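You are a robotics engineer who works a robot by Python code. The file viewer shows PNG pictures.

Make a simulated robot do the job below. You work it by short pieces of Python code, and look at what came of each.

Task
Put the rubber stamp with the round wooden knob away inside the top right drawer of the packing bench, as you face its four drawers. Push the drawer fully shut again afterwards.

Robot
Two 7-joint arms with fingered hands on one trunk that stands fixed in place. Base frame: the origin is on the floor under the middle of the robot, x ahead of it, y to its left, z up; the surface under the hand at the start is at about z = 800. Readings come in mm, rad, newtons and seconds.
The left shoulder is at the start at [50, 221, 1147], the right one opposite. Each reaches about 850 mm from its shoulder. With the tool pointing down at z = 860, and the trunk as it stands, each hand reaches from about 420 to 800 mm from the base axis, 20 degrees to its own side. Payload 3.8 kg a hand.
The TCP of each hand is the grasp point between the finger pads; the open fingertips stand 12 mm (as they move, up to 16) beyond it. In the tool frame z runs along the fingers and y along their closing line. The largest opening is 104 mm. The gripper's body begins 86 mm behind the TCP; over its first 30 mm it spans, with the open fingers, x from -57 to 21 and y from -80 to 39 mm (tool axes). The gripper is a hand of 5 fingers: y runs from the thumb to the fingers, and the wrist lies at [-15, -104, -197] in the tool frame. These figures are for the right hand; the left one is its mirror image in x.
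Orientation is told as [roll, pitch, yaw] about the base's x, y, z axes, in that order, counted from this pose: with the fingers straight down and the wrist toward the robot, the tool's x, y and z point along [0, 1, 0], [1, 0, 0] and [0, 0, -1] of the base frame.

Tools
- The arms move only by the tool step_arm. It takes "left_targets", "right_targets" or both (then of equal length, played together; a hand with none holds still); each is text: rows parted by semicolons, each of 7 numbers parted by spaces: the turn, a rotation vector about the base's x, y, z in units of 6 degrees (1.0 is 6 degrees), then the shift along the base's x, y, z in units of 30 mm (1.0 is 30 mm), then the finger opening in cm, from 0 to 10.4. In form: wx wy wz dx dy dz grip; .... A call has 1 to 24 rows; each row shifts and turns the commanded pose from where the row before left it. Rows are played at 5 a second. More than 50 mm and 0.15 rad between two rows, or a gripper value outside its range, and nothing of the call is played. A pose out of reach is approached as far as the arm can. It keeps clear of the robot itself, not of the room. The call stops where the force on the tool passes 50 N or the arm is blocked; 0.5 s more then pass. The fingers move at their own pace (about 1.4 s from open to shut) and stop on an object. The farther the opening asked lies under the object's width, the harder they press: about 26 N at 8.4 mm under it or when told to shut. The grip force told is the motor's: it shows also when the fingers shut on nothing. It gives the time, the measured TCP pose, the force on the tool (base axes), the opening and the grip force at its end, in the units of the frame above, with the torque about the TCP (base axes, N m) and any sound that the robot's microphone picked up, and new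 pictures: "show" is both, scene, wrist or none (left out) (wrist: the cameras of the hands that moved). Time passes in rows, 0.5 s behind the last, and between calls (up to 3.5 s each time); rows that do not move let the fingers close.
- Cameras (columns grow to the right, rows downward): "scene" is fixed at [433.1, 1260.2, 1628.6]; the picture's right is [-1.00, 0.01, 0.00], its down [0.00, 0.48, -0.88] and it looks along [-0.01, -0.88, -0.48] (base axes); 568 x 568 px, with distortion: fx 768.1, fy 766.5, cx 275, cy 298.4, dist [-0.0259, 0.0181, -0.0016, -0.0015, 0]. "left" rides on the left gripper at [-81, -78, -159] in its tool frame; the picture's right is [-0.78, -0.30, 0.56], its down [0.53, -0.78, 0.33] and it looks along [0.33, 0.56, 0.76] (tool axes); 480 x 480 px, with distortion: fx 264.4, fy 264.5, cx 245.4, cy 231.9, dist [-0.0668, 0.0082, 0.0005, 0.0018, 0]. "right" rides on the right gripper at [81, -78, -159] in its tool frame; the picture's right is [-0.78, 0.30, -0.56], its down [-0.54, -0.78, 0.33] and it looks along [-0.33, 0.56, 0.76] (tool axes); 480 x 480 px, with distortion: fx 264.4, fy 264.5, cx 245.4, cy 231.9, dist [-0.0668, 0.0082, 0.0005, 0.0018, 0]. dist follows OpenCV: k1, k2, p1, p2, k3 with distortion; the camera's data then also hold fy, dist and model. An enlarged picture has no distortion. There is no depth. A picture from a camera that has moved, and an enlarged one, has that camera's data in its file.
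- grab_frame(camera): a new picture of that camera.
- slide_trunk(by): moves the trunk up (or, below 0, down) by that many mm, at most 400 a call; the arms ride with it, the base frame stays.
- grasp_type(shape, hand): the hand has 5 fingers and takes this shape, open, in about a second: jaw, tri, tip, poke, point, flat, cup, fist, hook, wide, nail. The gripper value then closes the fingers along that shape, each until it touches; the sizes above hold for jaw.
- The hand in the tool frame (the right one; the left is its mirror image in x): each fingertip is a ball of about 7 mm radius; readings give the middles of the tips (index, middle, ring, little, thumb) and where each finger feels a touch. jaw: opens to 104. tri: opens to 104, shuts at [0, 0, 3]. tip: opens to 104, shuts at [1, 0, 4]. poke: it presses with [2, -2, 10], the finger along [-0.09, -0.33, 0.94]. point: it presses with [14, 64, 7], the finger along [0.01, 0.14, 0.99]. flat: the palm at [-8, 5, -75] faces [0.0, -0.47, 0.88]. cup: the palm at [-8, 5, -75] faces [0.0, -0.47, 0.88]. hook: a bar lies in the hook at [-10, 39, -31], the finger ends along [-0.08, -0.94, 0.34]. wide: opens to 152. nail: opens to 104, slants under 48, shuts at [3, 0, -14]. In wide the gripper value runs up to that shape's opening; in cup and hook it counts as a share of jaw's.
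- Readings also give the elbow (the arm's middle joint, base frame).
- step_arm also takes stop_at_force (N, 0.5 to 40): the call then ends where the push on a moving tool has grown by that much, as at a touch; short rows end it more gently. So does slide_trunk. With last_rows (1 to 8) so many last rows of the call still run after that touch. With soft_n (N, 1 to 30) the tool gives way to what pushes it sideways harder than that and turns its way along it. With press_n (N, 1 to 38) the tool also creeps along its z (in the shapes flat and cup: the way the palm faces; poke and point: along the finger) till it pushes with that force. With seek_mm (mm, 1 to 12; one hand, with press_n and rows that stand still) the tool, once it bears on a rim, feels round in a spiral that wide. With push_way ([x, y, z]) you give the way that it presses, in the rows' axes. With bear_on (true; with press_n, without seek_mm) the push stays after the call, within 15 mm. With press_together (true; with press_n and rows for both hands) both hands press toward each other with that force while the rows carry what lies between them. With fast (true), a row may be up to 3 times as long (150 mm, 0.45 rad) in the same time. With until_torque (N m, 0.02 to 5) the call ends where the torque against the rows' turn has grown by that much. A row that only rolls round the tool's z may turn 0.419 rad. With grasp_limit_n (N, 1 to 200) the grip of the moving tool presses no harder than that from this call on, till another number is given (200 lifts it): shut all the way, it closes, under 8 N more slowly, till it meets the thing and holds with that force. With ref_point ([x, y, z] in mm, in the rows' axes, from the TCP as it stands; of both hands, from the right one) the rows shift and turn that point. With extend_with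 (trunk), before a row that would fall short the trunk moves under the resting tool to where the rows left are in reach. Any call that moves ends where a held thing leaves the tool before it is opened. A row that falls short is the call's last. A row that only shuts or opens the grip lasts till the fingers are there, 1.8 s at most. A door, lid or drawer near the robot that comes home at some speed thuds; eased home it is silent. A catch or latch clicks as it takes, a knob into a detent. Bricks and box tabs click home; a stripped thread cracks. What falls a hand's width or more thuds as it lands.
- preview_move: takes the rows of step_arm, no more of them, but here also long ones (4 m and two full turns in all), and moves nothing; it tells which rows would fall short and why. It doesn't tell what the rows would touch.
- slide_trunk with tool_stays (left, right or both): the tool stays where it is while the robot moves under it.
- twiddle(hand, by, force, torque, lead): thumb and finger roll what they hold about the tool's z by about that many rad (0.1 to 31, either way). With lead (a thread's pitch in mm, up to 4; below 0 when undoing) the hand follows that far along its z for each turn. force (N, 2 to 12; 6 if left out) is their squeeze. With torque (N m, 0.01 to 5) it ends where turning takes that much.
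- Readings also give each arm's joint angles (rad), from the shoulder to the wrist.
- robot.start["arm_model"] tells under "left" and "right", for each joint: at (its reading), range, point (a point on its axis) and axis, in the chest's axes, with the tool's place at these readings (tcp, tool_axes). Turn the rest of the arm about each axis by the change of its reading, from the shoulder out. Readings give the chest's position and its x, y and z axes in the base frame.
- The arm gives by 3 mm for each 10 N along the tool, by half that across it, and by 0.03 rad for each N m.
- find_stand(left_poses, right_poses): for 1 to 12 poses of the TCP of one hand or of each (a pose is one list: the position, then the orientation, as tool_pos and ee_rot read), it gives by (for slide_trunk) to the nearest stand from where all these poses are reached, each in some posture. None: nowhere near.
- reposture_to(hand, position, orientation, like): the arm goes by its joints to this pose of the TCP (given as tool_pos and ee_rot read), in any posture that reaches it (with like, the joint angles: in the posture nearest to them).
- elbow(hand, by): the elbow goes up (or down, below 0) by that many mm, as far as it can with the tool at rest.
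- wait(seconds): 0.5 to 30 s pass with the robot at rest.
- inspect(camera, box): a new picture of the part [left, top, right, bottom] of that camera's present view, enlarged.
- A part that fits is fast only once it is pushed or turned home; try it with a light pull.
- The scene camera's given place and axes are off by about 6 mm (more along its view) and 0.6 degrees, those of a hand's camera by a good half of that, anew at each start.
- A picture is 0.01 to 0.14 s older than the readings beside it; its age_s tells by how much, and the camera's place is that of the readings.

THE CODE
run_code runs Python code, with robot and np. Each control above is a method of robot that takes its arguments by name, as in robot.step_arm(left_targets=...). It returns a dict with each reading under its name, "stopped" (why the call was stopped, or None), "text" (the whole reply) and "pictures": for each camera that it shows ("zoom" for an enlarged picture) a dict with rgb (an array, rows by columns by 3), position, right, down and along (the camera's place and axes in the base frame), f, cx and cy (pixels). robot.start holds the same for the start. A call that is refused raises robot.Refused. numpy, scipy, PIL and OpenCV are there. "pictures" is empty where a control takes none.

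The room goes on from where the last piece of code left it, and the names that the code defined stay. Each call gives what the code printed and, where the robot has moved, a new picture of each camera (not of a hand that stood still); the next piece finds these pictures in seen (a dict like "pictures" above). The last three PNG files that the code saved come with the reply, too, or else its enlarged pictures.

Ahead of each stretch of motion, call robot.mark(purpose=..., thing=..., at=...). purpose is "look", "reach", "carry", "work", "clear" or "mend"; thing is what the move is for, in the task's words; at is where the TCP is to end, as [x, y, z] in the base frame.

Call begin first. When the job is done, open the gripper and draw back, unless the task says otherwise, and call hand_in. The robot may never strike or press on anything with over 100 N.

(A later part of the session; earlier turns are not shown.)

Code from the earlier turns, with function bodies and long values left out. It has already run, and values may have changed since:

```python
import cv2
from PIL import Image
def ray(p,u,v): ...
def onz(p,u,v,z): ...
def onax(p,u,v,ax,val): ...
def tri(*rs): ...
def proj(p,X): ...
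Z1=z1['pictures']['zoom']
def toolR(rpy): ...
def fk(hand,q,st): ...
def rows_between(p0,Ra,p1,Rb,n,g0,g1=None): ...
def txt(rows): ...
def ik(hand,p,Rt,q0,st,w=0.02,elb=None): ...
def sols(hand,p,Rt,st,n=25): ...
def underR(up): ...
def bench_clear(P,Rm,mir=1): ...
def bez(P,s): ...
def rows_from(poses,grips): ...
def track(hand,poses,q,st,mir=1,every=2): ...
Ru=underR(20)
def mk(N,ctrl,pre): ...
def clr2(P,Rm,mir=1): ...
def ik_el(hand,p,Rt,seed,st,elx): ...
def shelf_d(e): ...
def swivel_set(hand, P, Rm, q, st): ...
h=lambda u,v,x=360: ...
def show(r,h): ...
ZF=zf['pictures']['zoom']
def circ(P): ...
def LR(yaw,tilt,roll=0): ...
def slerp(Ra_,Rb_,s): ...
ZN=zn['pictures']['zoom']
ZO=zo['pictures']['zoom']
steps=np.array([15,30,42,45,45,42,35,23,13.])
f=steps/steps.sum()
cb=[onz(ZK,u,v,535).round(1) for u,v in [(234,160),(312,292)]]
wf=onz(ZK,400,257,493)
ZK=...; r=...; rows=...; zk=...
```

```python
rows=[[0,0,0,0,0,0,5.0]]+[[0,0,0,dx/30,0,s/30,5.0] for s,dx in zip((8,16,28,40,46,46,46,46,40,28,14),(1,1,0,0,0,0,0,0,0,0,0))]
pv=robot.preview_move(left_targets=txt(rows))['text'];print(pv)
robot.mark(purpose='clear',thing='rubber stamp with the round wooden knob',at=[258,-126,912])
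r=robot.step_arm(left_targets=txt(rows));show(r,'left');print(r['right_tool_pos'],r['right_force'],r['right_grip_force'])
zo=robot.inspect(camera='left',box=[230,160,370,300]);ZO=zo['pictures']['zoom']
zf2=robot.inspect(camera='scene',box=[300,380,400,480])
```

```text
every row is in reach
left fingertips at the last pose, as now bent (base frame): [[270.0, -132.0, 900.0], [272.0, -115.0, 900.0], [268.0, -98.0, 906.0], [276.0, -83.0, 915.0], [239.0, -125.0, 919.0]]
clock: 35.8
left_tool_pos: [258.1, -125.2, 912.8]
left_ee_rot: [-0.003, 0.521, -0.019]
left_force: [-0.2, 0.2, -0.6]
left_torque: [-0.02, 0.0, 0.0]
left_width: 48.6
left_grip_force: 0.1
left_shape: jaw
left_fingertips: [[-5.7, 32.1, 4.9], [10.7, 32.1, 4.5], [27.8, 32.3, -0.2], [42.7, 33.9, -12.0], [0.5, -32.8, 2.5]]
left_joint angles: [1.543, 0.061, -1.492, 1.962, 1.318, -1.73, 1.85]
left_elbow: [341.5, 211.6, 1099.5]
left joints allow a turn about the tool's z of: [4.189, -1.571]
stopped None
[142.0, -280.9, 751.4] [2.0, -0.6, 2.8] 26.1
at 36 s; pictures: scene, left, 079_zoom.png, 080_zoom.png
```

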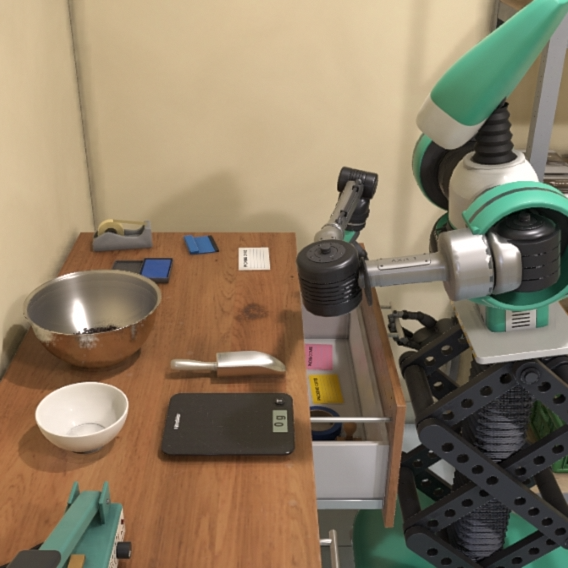

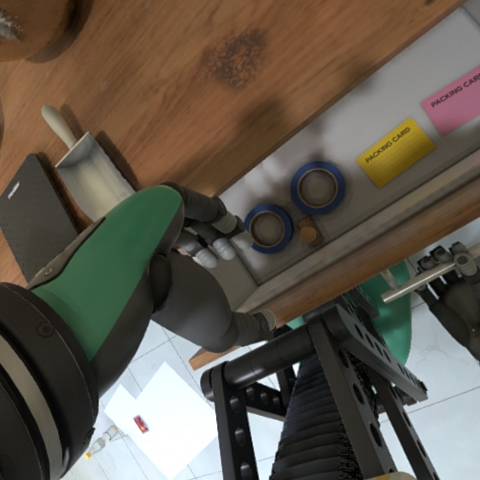

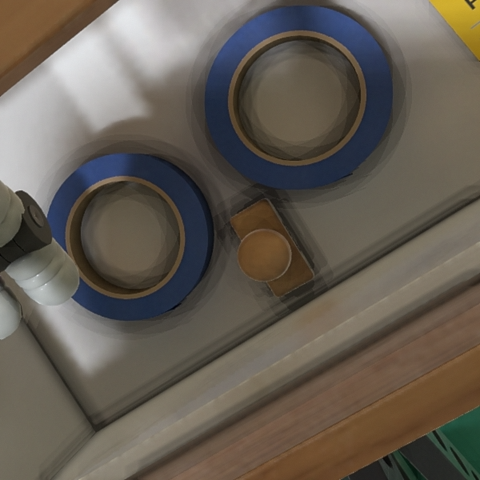

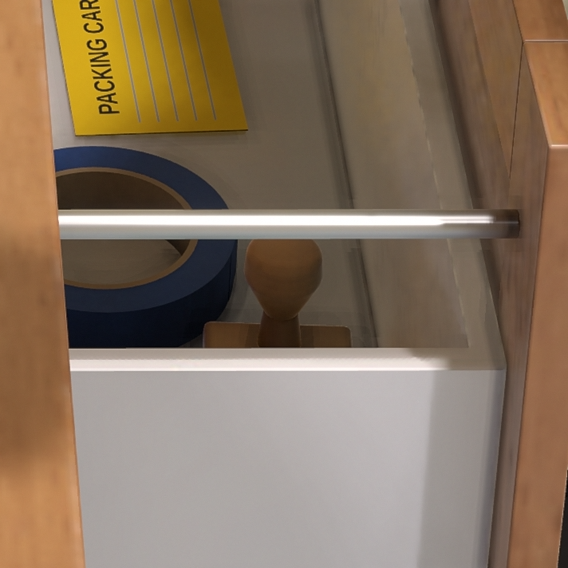

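```python
steps=[6,12,18,22,24,24,24,20,15,10];pit=[0,1,2,2.5,2.5,2,1,1,0,0]
rows=[[0,p/6,0,s/30,0,0,0] for s,p in zip(steps,pit)]
rows2=[[0,0,0,s/30,0,0,0] for s in (5,5,4,3,3,2,2,2,2,2,2)]
pv=robot.preview_move(right_targets=txt(rows+rows2))['text'];print(pv)
if pv.startswith('every'):
    robot.mark(purpose='work',thing='top right drawer',at=[337,-280,747])
    r=robot.step_arm(right_targets=txt(rows));show(r,'right')
    if r['stopped'] is None:
        r=robot.step_arm(right_targets=txt(rows2),stop_at_force=14);show(r,'right')
```

```text
every row is in reach
right fingertips at the last pose, as now bent (base frame): [[355.0, -285.0, 743.0], [355.0, -268.0, 742.0], [353.0, -252.0, 739.0], [341.0, -237.0, 736.0], [348.0, -279.0, 755.0]]
clock: 37.3
right_tool_pos: [193.6, -281.4, 755.6]
right_ee_rot: [3.109, 1.09, -0.028]
right_force: [4.0, -0.9, 5.1]
right_torque: [-0.13, 0.02, -0.13]
right_width: 2.9
right_grip_force: 26.7
right_shape: jaw
right_fingertips: [[5.9, 3.1, 2.7], [-11.1, 6.4, 2.9], [-26.1, 7.2, -2.6], [-43.8, 10.9, -10.5], [-2.6, -1.0, -0.5]]
right_touch: [[8.1, 7.9, -15.9], -, -, [-44.0, 8.0, -16.4], [-1.2, -3.7, -19.3]]
right_joint angles: [-1.089, -0.045, 0.157, 1.929, -0.168, 0.723, -2.913]
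right_elbow: [-218.3, -211.6, 1023.2]
right joints allow a turn about the tool's z of: [2.269, -0.175]
stopped in row 6 (right hand): the held thing left the tool; the commanded pose is now the measured one
stopped stopped in row 6 (right hand): the held thing left the tool; the commanded pose is now the measured one
at 37 s; pictures: scene, right
```

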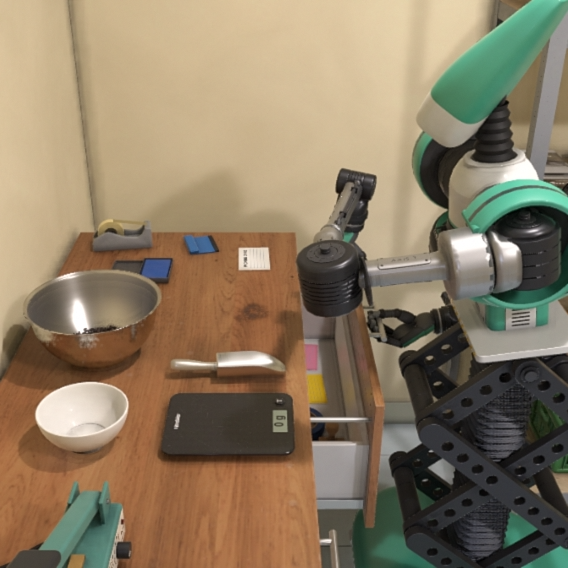

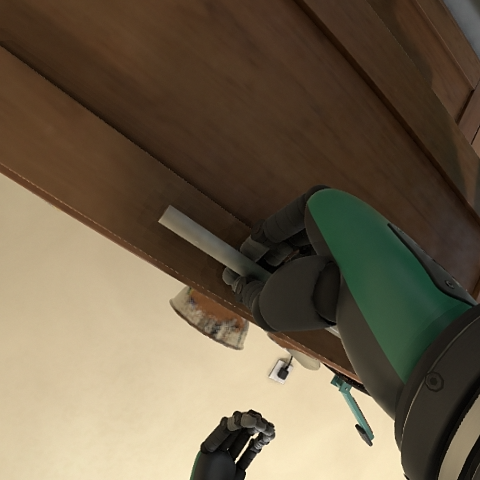

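```python
zp=robot.inspect(camera='scene',box=[345,290,425,370]);ZP=zp['pictures']['zoom']
zo=robot.inspect(camera='left',box=[200,130,380,310]);ZO=zo['pictures']['zoom']
print(proj(ZP,[178,-180,746.6]),proj(ZP,[178,-351,746.6]))
```

```text
[283.06 346.3 ] [214.79  82.42]
at 37 s; pictures: 085_zoom.png, 086_zoom.png
```

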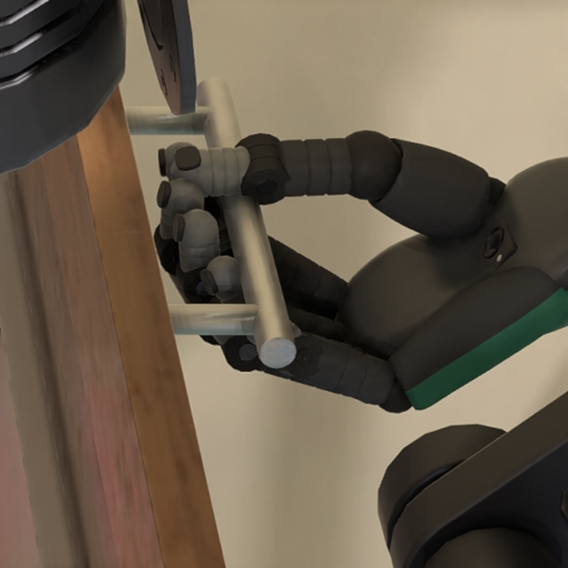

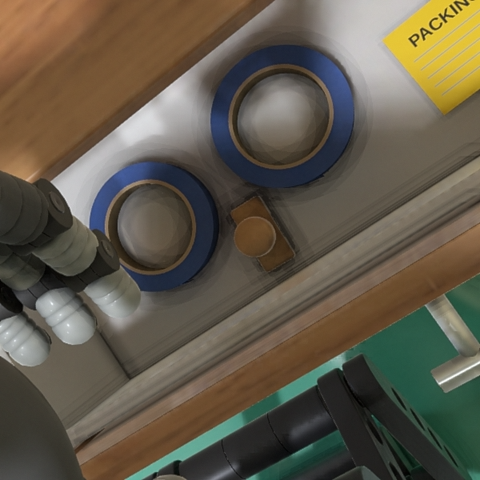

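```python
steps=[10,20,20,20,20,20,18,12,6,4,3,3,3,3,3,3];pit=[1,2,2,2,0.5]+[0]*11;dz=[-0.7,-0.6,-0.6,-0.6]+[0]*12
rows=[[0,p/6,0,s/30,0,z/30,0] for s,p,z in zip(steps,pit,dz)]
pv=robot.preview_move(right_targets=txt(rows))['text'];print(pv)
if pv.startswith('every'):
    robot.mark(purpose='work',thing='top right drawer',at=[349,-281,753])
    r=robot.step_arm(right_targets=txt(rows),stop_at_force=20);show(r,'right')
    zp=robot.inspect(camera='scene',box=[270,280,350,360]);ZP=zp['pictures']['zoom']
```

```text
every row is in reach
right fingertips at the last pose, as now bent (base frame): [[362.0, -287.0, 749.0], [363.0, -270.0, 745.0], [360.0, -254.0, 744.0], [352.0, -237.0, 738.0], [359.0, -278.0, 751.0]]
clock: 44.8
right_tool_pos: [359.2, -279.9, 755.3]
right_ee_rot: [3.121, 1.219, -0.017]
right_force: [-1.6, -0.4, 11.0]
right_torque: [0.06, 0.26, 0.07]
right_width: 1.6
right_grip_force: 26.6
right_shape: jaw
right_fingertips: [[4.1, -2.1, -1.0], [-11.6, 7.9, 3.1], [-26.1, 7.2, -2.6], [-42.5, 5.3, -12.8], [-4.6, 2.4, -1.7]]
right_touch: [-, -, -, -, [-3.4, -3.4, -24.4]]
right_joint angles: [-0.733, 0.084, 0.096, 2.051, -0.332, 0.105, -2.697]
right_elbow: [-152.4, -245.6, 936.2]
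right joints allow a turn about the tool's z of: [4.363, -0.175]
heard: click
stopped None
at 45 s; pictures: scene, right, 089_zoom.png
```

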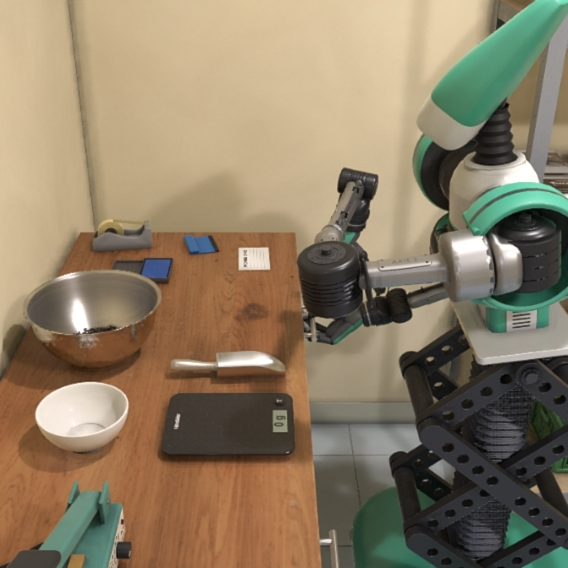

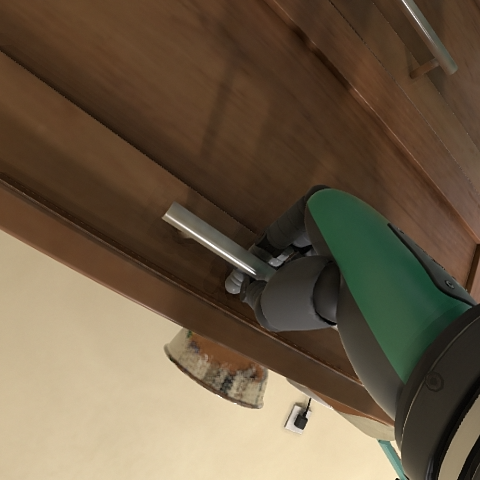

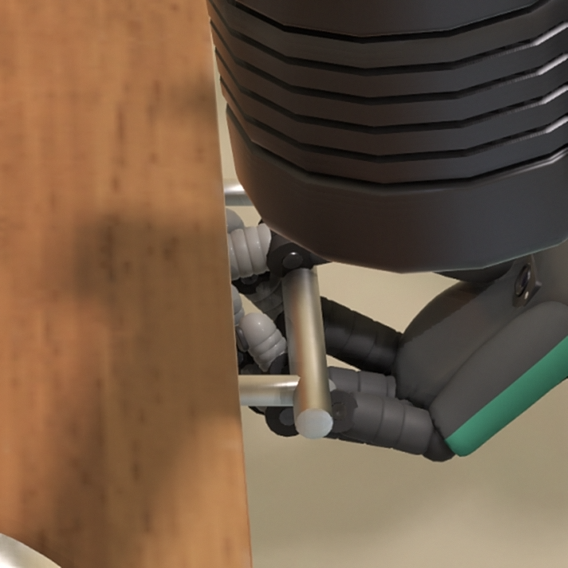

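```python
now=onz(ZP,314,423,747);was=onz(Z1,420,329,747);print(now,was)
if now[0]>was[0]-1.0:
    u=-Ru[:,2]
    rows=[[0,0,0,*(u*s/30),g] for s,g in zip((2,4,4,8,18,24,22,14,6),(1.6,3.0,4.4,5.2,6.2,7.4,8.6,9.6,10.4))]
    pv=robot.preview_move(right_targets=txt(rows))['text'];print(pv)
    robot.mark(purpose='clear',thing='top right drawer',at=[264,-280,720])
    r=robot.step_arm(right_targets=txt(rows));show(r,'right')
    zq=robot.inspect(camera='scene',box=[225,270,345,390]);ZQ=zq['pictures']['zoom']
```

```text
[ 333.9  -177.21  747.  ] [ 334.68 -177.54  747.  ]
every row is in reach
right fingertips at the last pose, as now bent (base frame): [[263.0, -285.0, 718.0], [269.0, -269.0, 710.0], [264.0, -254.0, 709.0], [253.0, -239.0, 707.0], [262.0, -276.0, 713.0]]
clock: 47.1
right_tool_pos: [263.5, -280.5, 715.6]
right_ee_rot: [3.115, 1.218, -0.024]
right_force: [0.8, 0.9, -0.5]
right_torque: [-0.02, -0.01, -0.01]
right_width: 80.9
right_grip_force: 0.1
right_shape: jaw
right_fingertips: [[6.7, 45.6, 3.2], [-10.3, 46.2, 4.4], [-27.3, 45.8, 1.0], [-42.5, 46.7, -14.0], [0.5, -46.5, 3.3]]
right_joint angles: [-0.909, -0.031, 0.148, 1.93, -0.314, 0.424, -2.784]
right_elbow: [-189.7, -216.0, 976.0]
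right joints allow a turn about the tool's z of: [2.443, -0.175]
stopped None
at 47 s; pictures: scene, right, 093_zoom.png
```

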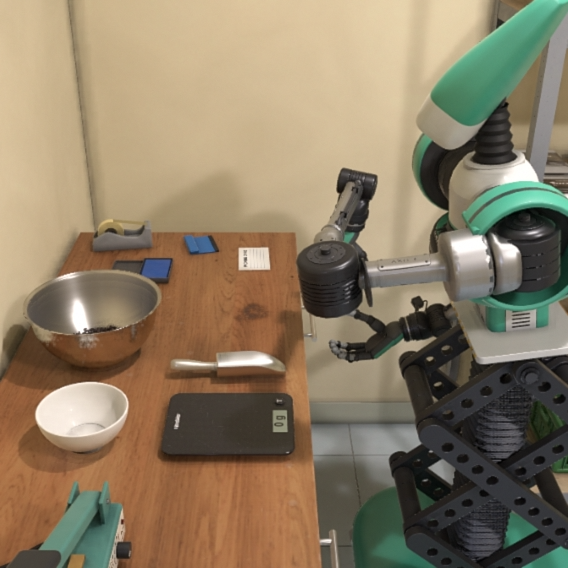

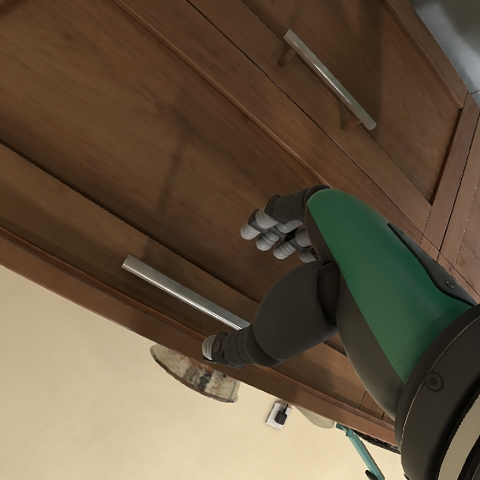

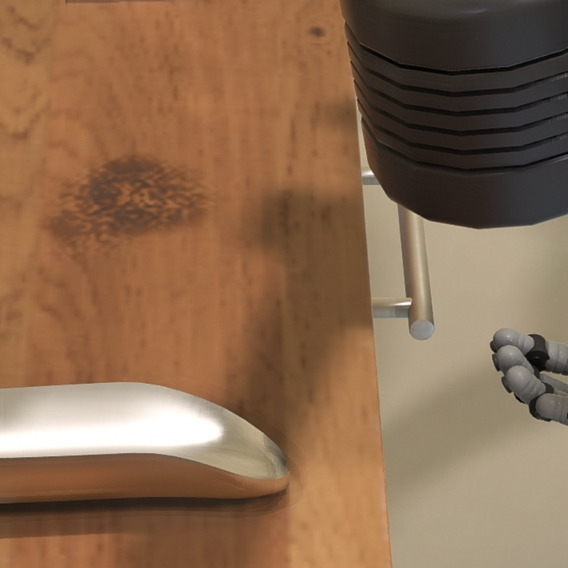

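```python
a0=cv2.cvtColor(Z1['rgb'],cv2.COLOR_RGB2GRAY).astype(np.float32);a1=cv2.cvtColor(ZQ['rgb'],cv2.COLOR_RGB2GRAY).astype(np.float32)
def shift(box):
    l,t,rr,b=box;m=cv2.matchTemplate(a1[t-8:b+8,l-8:rr+8],a0[t:b,l:rr],cv2.TM_CCOEFF_NORMED)
    _,v,_,(x,y)=cv2.minMaxLoc(m);dx=0.5*(m[y,x-1]-m[y,x+1])/(m[y,x-1]-2*m[y,x]+m[y,x+1]);return x-8+dx,y-8,v
print('handle px',shift((395,280,445,350)),'scoop px',shift((230,430,310,510)),'mm/px',1690/Z1['f'])
Image.fromarray(np.hstack([Z1['rgb'][240:380,340:480],ZQ['rgb'][240:380,340:480]])).resize((1120,560),Image.LANCZOS).save('cmp.png')
```

```text
handle px (np.float32(1.8840153), -1, 0.7754983901977539) scoop px (np.float32(-0.29060975), 0, 0.8302145600318909) mm/px 0.46651576215977475
at 47 s; pictures: cmp.png
```

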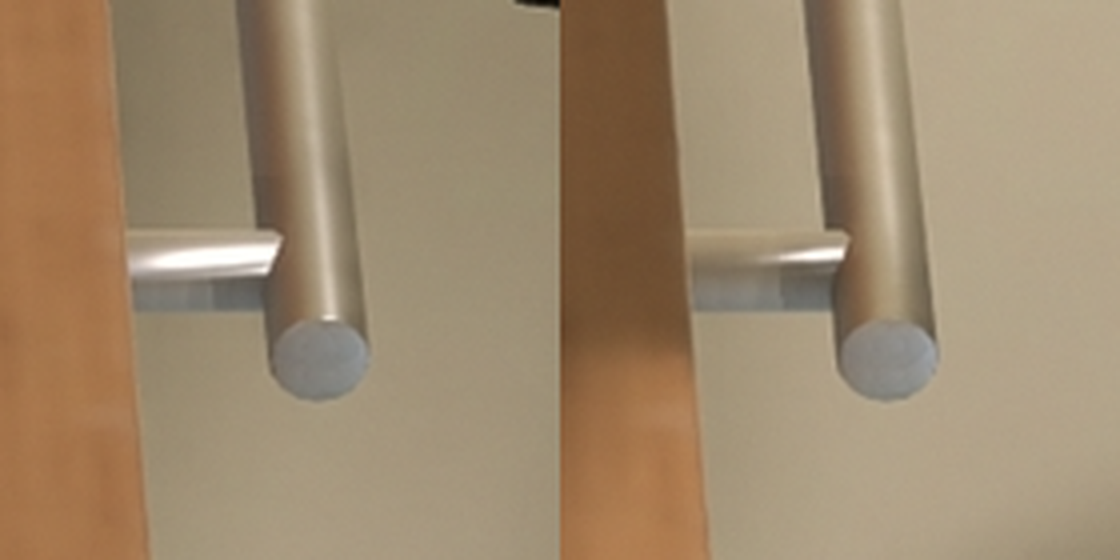

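Request:
hand_in()

```text
Handed in.
```

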